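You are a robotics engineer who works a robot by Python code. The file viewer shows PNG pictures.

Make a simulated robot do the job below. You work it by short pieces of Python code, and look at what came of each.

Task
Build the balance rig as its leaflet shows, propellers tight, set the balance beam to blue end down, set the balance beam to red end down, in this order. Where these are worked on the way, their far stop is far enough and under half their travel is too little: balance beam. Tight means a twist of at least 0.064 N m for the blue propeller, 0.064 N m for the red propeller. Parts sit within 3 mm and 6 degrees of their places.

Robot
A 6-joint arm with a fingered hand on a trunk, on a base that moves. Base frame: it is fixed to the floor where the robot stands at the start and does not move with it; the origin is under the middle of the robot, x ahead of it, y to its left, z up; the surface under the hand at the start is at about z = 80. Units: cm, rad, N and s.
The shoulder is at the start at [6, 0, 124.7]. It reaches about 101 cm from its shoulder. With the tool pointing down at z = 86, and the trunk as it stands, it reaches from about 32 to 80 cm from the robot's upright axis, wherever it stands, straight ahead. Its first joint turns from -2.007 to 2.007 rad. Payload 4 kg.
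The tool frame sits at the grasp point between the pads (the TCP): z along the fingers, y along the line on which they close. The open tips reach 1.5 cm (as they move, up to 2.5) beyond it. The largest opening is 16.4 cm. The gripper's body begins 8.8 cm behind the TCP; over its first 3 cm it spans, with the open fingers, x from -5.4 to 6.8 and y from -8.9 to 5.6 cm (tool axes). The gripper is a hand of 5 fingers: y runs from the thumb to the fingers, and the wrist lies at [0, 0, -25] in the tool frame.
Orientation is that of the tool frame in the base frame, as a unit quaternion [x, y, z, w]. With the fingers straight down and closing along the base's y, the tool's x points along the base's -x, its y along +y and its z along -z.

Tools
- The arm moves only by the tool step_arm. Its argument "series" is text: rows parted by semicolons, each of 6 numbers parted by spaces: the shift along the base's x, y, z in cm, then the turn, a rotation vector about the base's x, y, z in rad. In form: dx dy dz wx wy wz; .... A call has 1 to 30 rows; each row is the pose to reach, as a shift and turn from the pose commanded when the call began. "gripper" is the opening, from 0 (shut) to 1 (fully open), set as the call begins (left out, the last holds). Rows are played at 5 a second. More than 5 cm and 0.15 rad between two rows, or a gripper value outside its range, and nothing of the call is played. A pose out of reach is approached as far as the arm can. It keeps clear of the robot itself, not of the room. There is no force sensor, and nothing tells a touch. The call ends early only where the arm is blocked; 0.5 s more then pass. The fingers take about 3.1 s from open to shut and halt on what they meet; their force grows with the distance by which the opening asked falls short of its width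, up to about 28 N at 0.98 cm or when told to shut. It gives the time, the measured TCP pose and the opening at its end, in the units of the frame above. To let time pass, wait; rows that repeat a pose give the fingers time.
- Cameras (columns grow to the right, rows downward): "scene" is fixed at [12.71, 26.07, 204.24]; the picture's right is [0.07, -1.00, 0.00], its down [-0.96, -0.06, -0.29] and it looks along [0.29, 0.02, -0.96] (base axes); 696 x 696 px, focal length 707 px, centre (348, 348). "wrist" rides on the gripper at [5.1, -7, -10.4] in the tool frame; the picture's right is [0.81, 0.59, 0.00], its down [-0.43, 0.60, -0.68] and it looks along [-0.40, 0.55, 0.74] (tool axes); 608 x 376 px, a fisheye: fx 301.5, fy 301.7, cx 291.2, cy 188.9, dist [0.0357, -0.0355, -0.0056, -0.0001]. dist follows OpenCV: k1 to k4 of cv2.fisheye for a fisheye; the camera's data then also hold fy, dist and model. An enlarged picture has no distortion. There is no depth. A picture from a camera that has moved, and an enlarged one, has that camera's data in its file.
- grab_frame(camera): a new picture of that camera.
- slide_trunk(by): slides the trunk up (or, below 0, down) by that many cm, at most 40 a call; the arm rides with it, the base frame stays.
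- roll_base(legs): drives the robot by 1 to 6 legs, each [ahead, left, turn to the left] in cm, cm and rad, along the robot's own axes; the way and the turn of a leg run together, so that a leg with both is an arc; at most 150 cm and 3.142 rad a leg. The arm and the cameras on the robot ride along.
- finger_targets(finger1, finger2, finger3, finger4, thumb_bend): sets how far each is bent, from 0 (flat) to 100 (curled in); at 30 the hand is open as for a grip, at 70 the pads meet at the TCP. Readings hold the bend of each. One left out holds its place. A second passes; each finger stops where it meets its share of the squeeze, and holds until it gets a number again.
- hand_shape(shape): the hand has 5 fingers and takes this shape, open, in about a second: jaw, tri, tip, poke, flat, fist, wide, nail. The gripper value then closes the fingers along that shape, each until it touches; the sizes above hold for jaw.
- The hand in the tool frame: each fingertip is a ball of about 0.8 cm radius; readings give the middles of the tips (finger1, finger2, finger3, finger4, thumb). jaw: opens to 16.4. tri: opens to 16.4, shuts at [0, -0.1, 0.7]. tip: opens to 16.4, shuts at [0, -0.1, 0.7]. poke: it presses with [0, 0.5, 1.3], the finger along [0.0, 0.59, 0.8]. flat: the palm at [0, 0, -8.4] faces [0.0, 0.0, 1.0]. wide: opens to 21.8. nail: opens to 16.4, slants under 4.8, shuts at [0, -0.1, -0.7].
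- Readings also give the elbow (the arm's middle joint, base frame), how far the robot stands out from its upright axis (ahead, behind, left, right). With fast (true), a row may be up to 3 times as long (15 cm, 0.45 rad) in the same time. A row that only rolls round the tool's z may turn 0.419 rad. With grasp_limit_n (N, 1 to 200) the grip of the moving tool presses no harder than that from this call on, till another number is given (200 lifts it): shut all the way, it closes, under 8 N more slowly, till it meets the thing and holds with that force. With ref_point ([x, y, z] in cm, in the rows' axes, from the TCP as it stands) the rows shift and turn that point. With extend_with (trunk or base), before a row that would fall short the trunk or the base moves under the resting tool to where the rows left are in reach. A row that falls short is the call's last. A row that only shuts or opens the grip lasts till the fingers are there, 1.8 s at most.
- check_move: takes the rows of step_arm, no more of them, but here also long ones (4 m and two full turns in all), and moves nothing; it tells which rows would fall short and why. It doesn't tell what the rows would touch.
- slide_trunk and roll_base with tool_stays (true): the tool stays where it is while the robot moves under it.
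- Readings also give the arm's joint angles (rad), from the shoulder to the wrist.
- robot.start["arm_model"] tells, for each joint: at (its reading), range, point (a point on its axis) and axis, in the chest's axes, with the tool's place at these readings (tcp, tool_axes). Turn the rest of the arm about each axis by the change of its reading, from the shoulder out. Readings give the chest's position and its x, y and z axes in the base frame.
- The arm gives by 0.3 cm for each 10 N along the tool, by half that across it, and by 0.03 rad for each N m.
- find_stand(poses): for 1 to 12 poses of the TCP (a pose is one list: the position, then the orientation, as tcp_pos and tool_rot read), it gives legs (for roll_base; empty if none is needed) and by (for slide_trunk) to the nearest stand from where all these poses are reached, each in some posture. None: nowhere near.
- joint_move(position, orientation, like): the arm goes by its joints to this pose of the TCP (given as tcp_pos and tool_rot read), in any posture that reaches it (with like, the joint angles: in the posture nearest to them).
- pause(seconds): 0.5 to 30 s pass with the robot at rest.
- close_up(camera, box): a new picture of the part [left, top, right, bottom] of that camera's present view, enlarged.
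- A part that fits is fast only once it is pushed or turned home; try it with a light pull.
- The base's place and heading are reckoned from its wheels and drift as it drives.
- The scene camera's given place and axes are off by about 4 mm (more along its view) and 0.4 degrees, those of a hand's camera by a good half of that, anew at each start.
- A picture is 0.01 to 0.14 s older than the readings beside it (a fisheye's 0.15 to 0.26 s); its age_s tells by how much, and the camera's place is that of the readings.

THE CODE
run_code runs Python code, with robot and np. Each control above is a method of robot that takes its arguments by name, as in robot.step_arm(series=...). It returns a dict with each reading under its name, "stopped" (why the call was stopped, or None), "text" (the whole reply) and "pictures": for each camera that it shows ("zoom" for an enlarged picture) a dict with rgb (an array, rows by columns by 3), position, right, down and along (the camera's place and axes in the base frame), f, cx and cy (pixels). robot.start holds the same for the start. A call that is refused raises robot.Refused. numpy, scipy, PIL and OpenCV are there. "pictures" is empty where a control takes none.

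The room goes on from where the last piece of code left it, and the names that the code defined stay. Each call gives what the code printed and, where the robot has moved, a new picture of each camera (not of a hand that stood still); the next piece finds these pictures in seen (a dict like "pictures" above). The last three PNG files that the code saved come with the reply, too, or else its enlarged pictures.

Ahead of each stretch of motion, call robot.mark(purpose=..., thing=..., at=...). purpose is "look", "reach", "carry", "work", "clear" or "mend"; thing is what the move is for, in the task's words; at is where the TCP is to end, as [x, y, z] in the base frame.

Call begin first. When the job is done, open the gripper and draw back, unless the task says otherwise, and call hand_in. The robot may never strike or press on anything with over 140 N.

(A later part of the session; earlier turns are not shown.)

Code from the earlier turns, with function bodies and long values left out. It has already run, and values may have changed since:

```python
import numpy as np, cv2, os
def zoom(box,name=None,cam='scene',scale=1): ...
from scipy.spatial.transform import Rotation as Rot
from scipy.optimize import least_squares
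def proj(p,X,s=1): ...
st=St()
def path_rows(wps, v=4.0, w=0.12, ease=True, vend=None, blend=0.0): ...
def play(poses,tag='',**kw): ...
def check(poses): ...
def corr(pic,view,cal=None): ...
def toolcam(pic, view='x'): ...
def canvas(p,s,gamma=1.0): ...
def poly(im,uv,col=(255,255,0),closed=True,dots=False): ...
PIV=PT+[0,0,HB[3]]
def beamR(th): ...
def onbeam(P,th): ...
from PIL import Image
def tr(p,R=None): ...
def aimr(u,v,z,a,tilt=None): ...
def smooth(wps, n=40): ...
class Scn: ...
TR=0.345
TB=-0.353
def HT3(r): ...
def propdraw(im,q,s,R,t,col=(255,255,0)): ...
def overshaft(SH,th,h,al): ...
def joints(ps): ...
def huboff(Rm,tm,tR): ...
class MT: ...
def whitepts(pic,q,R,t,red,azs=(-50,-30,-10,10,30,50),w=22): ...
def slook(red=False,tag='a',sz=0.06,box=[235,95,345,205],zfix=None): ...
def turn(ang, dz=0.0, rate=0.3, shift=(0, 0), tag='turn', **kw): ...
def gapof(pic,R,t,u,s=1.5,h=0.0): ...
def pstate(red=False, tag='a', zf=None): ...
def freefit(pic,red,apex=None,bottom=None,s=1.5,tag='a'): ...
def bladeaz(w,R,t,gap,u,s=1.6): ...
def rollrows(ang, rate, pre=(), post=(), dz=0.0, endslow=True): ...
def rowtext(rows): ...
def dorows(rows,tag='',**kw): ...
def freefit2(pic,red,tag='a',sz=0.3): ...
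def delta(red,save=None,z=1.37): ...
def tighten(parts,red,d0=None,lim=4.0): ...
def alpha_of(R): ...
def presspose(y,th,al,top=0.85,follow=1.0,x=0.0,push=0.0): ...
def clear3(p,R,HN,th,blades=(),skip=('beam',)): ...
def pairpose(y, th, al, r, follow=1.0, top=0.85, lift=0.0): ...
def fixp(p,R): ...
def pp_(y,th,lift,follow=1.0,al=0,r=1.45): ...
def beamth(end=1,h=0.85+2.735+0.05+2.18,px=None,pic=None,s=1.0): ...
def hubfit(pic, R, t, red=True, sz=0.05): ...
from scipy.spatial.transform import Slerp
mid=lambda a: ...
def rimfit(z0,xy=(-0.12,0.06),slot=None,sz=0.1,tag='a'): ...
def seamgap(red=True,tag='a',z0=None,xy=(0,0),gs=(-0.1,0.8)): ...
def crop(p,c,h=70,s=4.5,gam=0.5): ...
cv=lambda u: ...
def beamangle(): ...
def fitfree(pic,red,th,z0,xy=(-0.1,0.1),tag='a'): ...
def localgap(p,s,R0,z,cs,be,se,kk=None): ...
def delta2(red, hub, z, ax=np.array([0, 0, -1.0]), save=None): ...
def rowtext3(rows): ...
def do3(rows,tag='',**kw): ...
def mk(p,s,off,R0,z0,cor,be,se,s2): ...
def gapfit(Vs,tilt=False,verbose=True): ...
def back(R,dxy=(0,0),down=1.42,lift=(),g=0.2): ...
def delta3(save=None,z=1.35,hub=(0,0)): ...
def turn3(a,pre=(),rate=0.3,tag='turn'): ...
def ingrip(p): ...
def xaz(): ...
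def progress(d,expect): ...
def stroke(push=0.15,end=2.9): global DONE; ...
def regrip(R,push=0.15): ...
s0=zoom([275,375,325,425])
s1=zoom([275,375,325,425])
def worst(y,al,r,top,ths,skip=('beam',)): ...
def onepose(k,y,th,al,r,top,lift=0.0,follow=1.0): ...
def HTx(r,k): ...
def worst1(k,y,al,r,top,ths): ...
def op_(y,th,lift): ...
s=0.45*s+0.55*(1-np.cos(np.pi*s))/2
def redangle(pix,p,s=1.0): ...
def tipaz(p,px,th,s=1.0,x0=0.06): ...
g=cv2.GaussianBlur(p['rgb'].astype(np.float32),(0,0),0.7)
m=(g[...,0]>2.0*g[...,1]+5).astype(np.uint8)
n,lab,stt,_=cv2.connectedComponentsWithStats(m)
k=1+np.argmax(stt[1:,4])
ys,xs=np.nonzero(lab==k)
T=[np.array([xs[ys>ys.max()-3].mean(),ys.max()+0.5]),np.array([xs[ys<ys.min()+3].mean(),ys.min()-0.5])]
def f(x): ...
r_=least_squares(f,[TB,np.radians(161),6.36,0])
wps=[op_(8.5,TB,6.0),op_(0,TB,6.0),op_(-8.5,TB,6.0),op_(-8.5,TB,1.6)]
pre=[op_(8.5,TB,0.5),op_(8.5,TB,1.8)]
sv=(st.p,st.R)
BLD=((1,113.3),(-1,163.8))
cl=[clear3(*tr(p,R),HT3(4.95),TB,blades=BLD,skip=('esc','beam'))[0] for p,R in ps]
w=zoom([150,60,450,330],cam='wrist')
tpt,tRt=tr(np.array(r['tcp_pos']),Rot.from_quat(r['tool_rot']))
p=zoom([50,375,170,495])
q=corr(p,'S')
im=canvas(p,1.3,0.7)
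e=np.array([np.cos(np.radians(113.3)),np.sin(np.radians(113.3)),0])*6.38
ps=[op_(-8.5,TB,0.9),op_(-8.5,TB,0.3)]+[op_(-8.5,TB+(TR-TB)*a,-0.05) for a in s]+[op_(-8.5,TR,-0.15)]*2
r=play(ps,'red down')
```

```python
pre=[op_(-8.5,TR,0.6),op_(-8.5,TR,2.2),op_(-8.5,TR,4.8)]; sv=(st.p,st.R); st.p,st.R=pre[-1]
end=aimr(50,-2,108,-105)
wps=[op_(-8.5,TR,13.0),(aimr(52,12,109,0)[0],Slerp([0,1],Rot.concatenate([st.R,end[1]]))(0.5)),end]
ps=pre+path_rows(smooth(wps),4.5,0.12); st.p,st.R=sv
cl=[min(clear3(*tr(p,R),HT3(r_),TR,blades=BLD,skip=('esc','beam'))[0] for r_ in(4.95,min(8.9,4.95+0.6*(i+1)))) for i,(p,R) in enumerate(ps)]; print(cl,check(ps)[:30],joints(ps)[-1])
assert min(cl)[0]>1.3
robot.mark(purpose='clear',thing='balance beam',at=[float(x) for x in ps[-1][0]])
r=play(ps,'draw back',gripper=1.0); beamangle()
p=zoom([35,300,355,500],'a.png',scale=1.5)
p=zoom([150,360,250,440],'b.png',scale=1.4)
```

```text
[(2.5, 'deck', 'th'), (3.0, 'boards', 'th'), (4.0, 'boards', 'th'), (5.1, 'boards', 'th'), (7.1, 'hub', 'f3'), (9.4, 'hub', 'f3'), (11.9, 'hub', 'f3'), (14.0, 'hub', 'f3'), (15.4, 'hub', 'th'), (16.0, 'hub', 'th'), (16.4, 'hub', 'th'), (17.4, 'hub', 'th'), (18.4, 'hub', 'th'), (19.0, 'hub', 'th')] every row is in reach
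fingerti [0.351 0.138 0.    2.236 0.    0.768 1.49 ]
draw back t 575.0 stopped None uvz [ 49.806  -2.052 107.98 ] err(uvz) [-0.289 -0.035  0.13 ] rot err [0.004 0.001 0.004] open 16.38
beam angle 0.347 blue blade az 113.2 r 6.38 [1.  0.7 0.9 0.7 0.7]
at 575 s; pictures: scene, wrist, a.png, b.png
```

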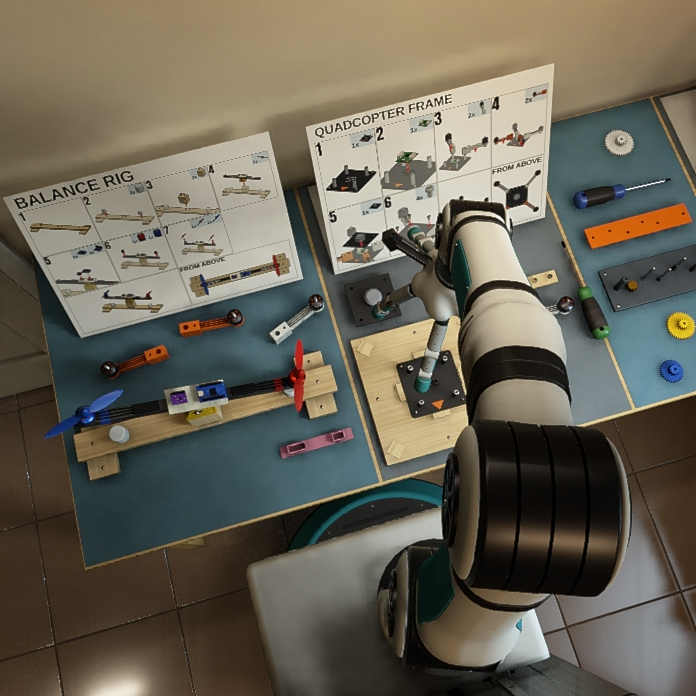

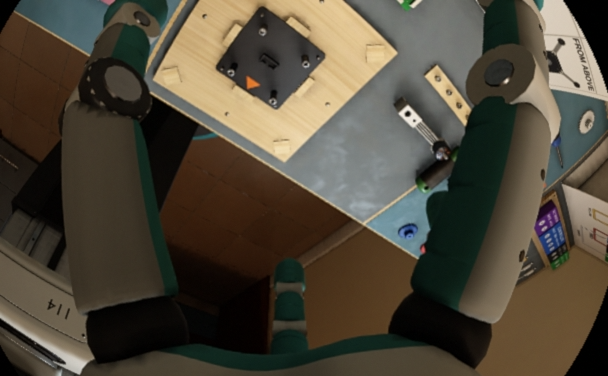

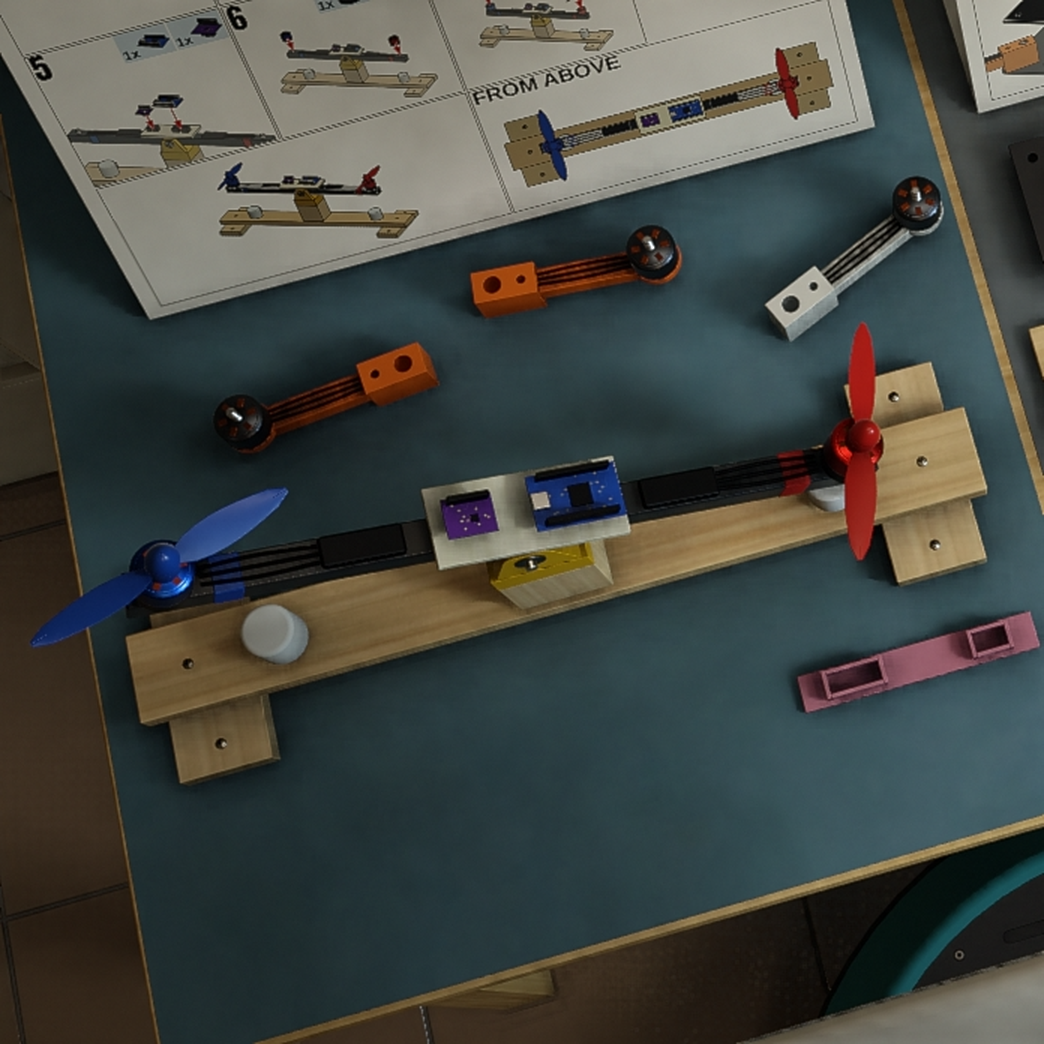

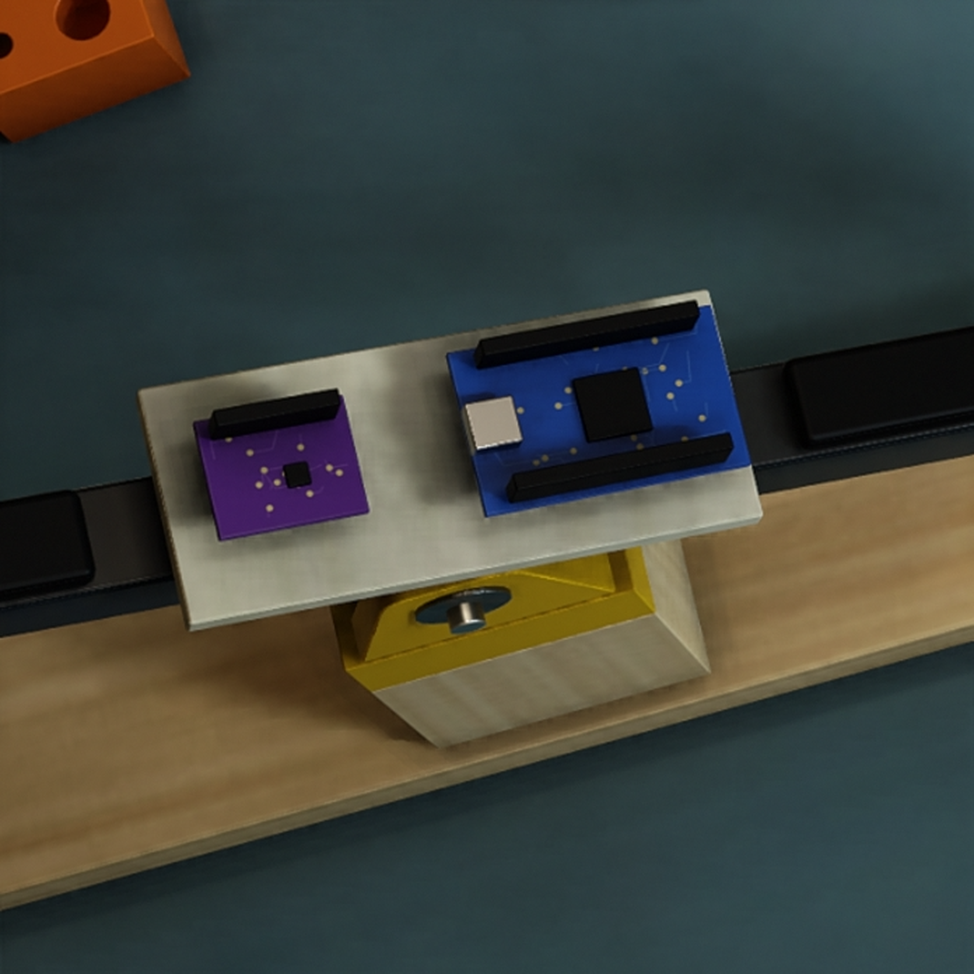

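```python
p=zoom([215,255,275,300],'a.png',scale=1.3)
p=zoom([0,130,310,340],'b.png',scale=1.6)
a=robot.start['pictures']['scene']['rgb']; b=robot.grab_frame(camera='scene')['pictures']['scene']['rgb']
Image.fromarray(np.hstack([a,b])).save('c.png')
```

```text
at 575 s; pictures: a.png, b.png, c.png
```

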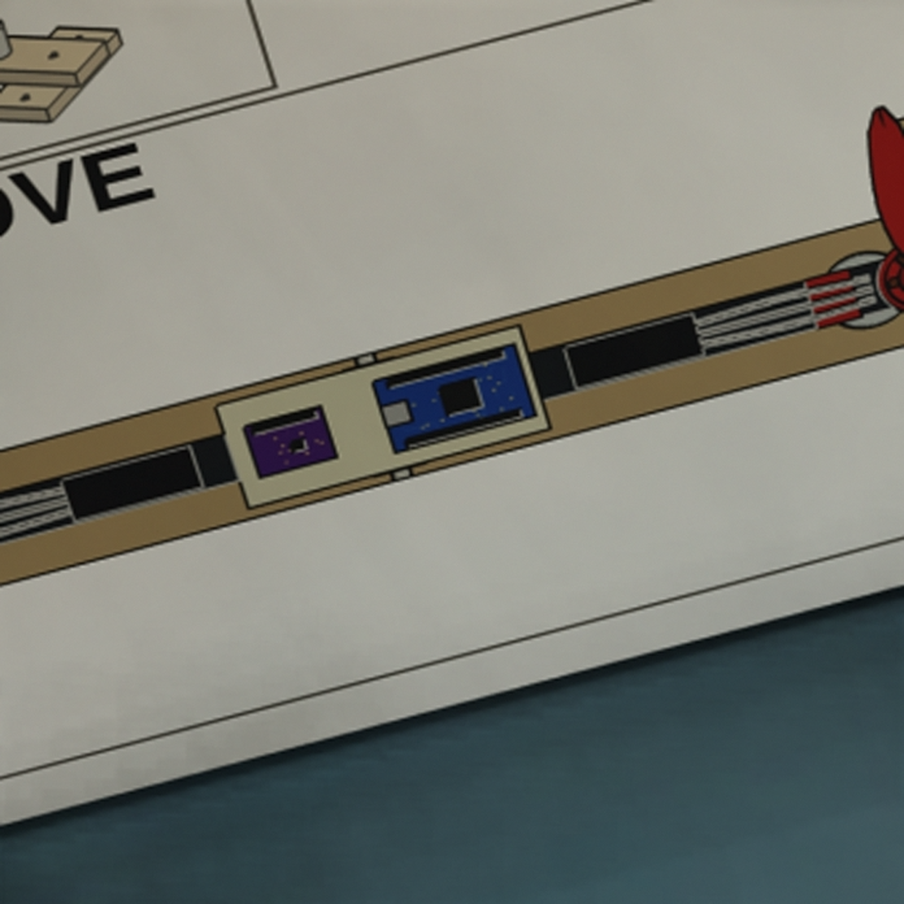

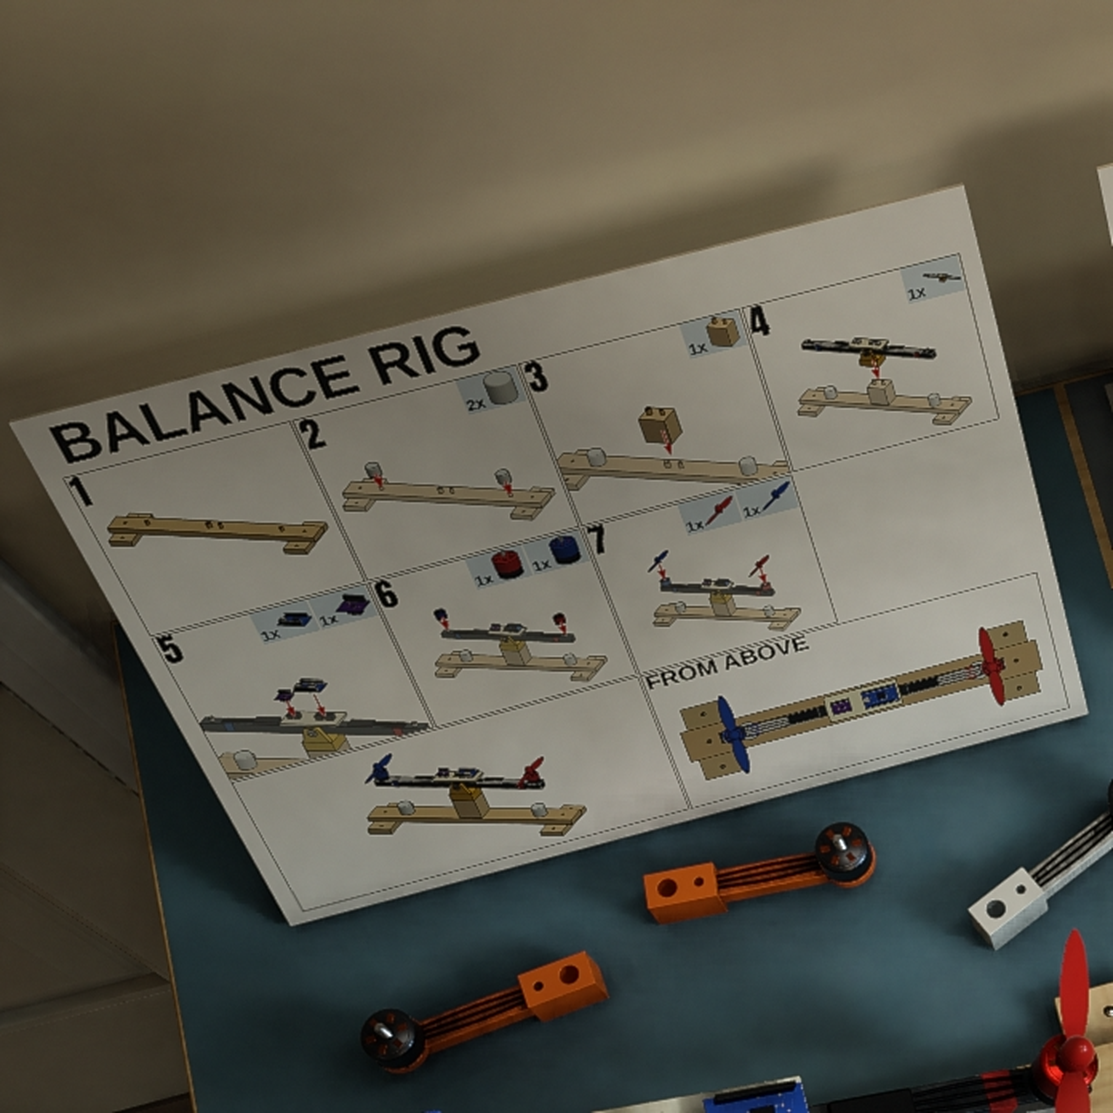

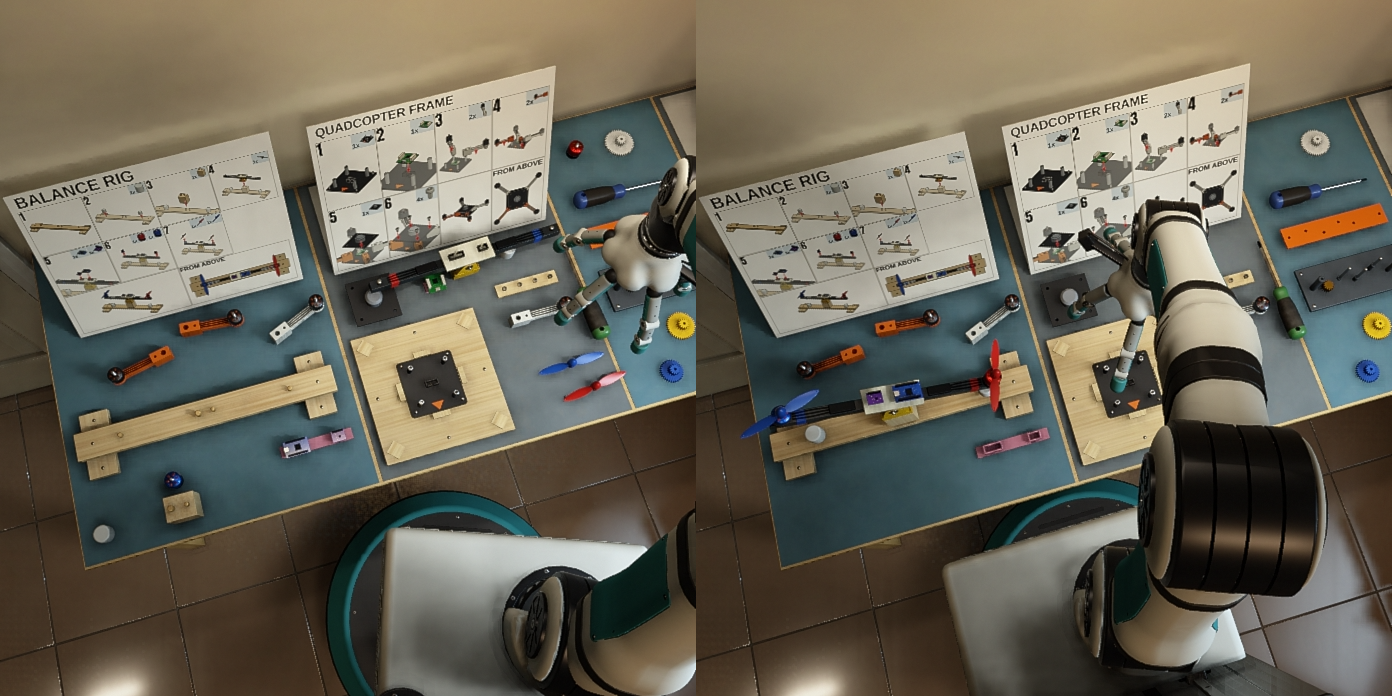

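Request:
hand_in()

```text
Handed in.
```

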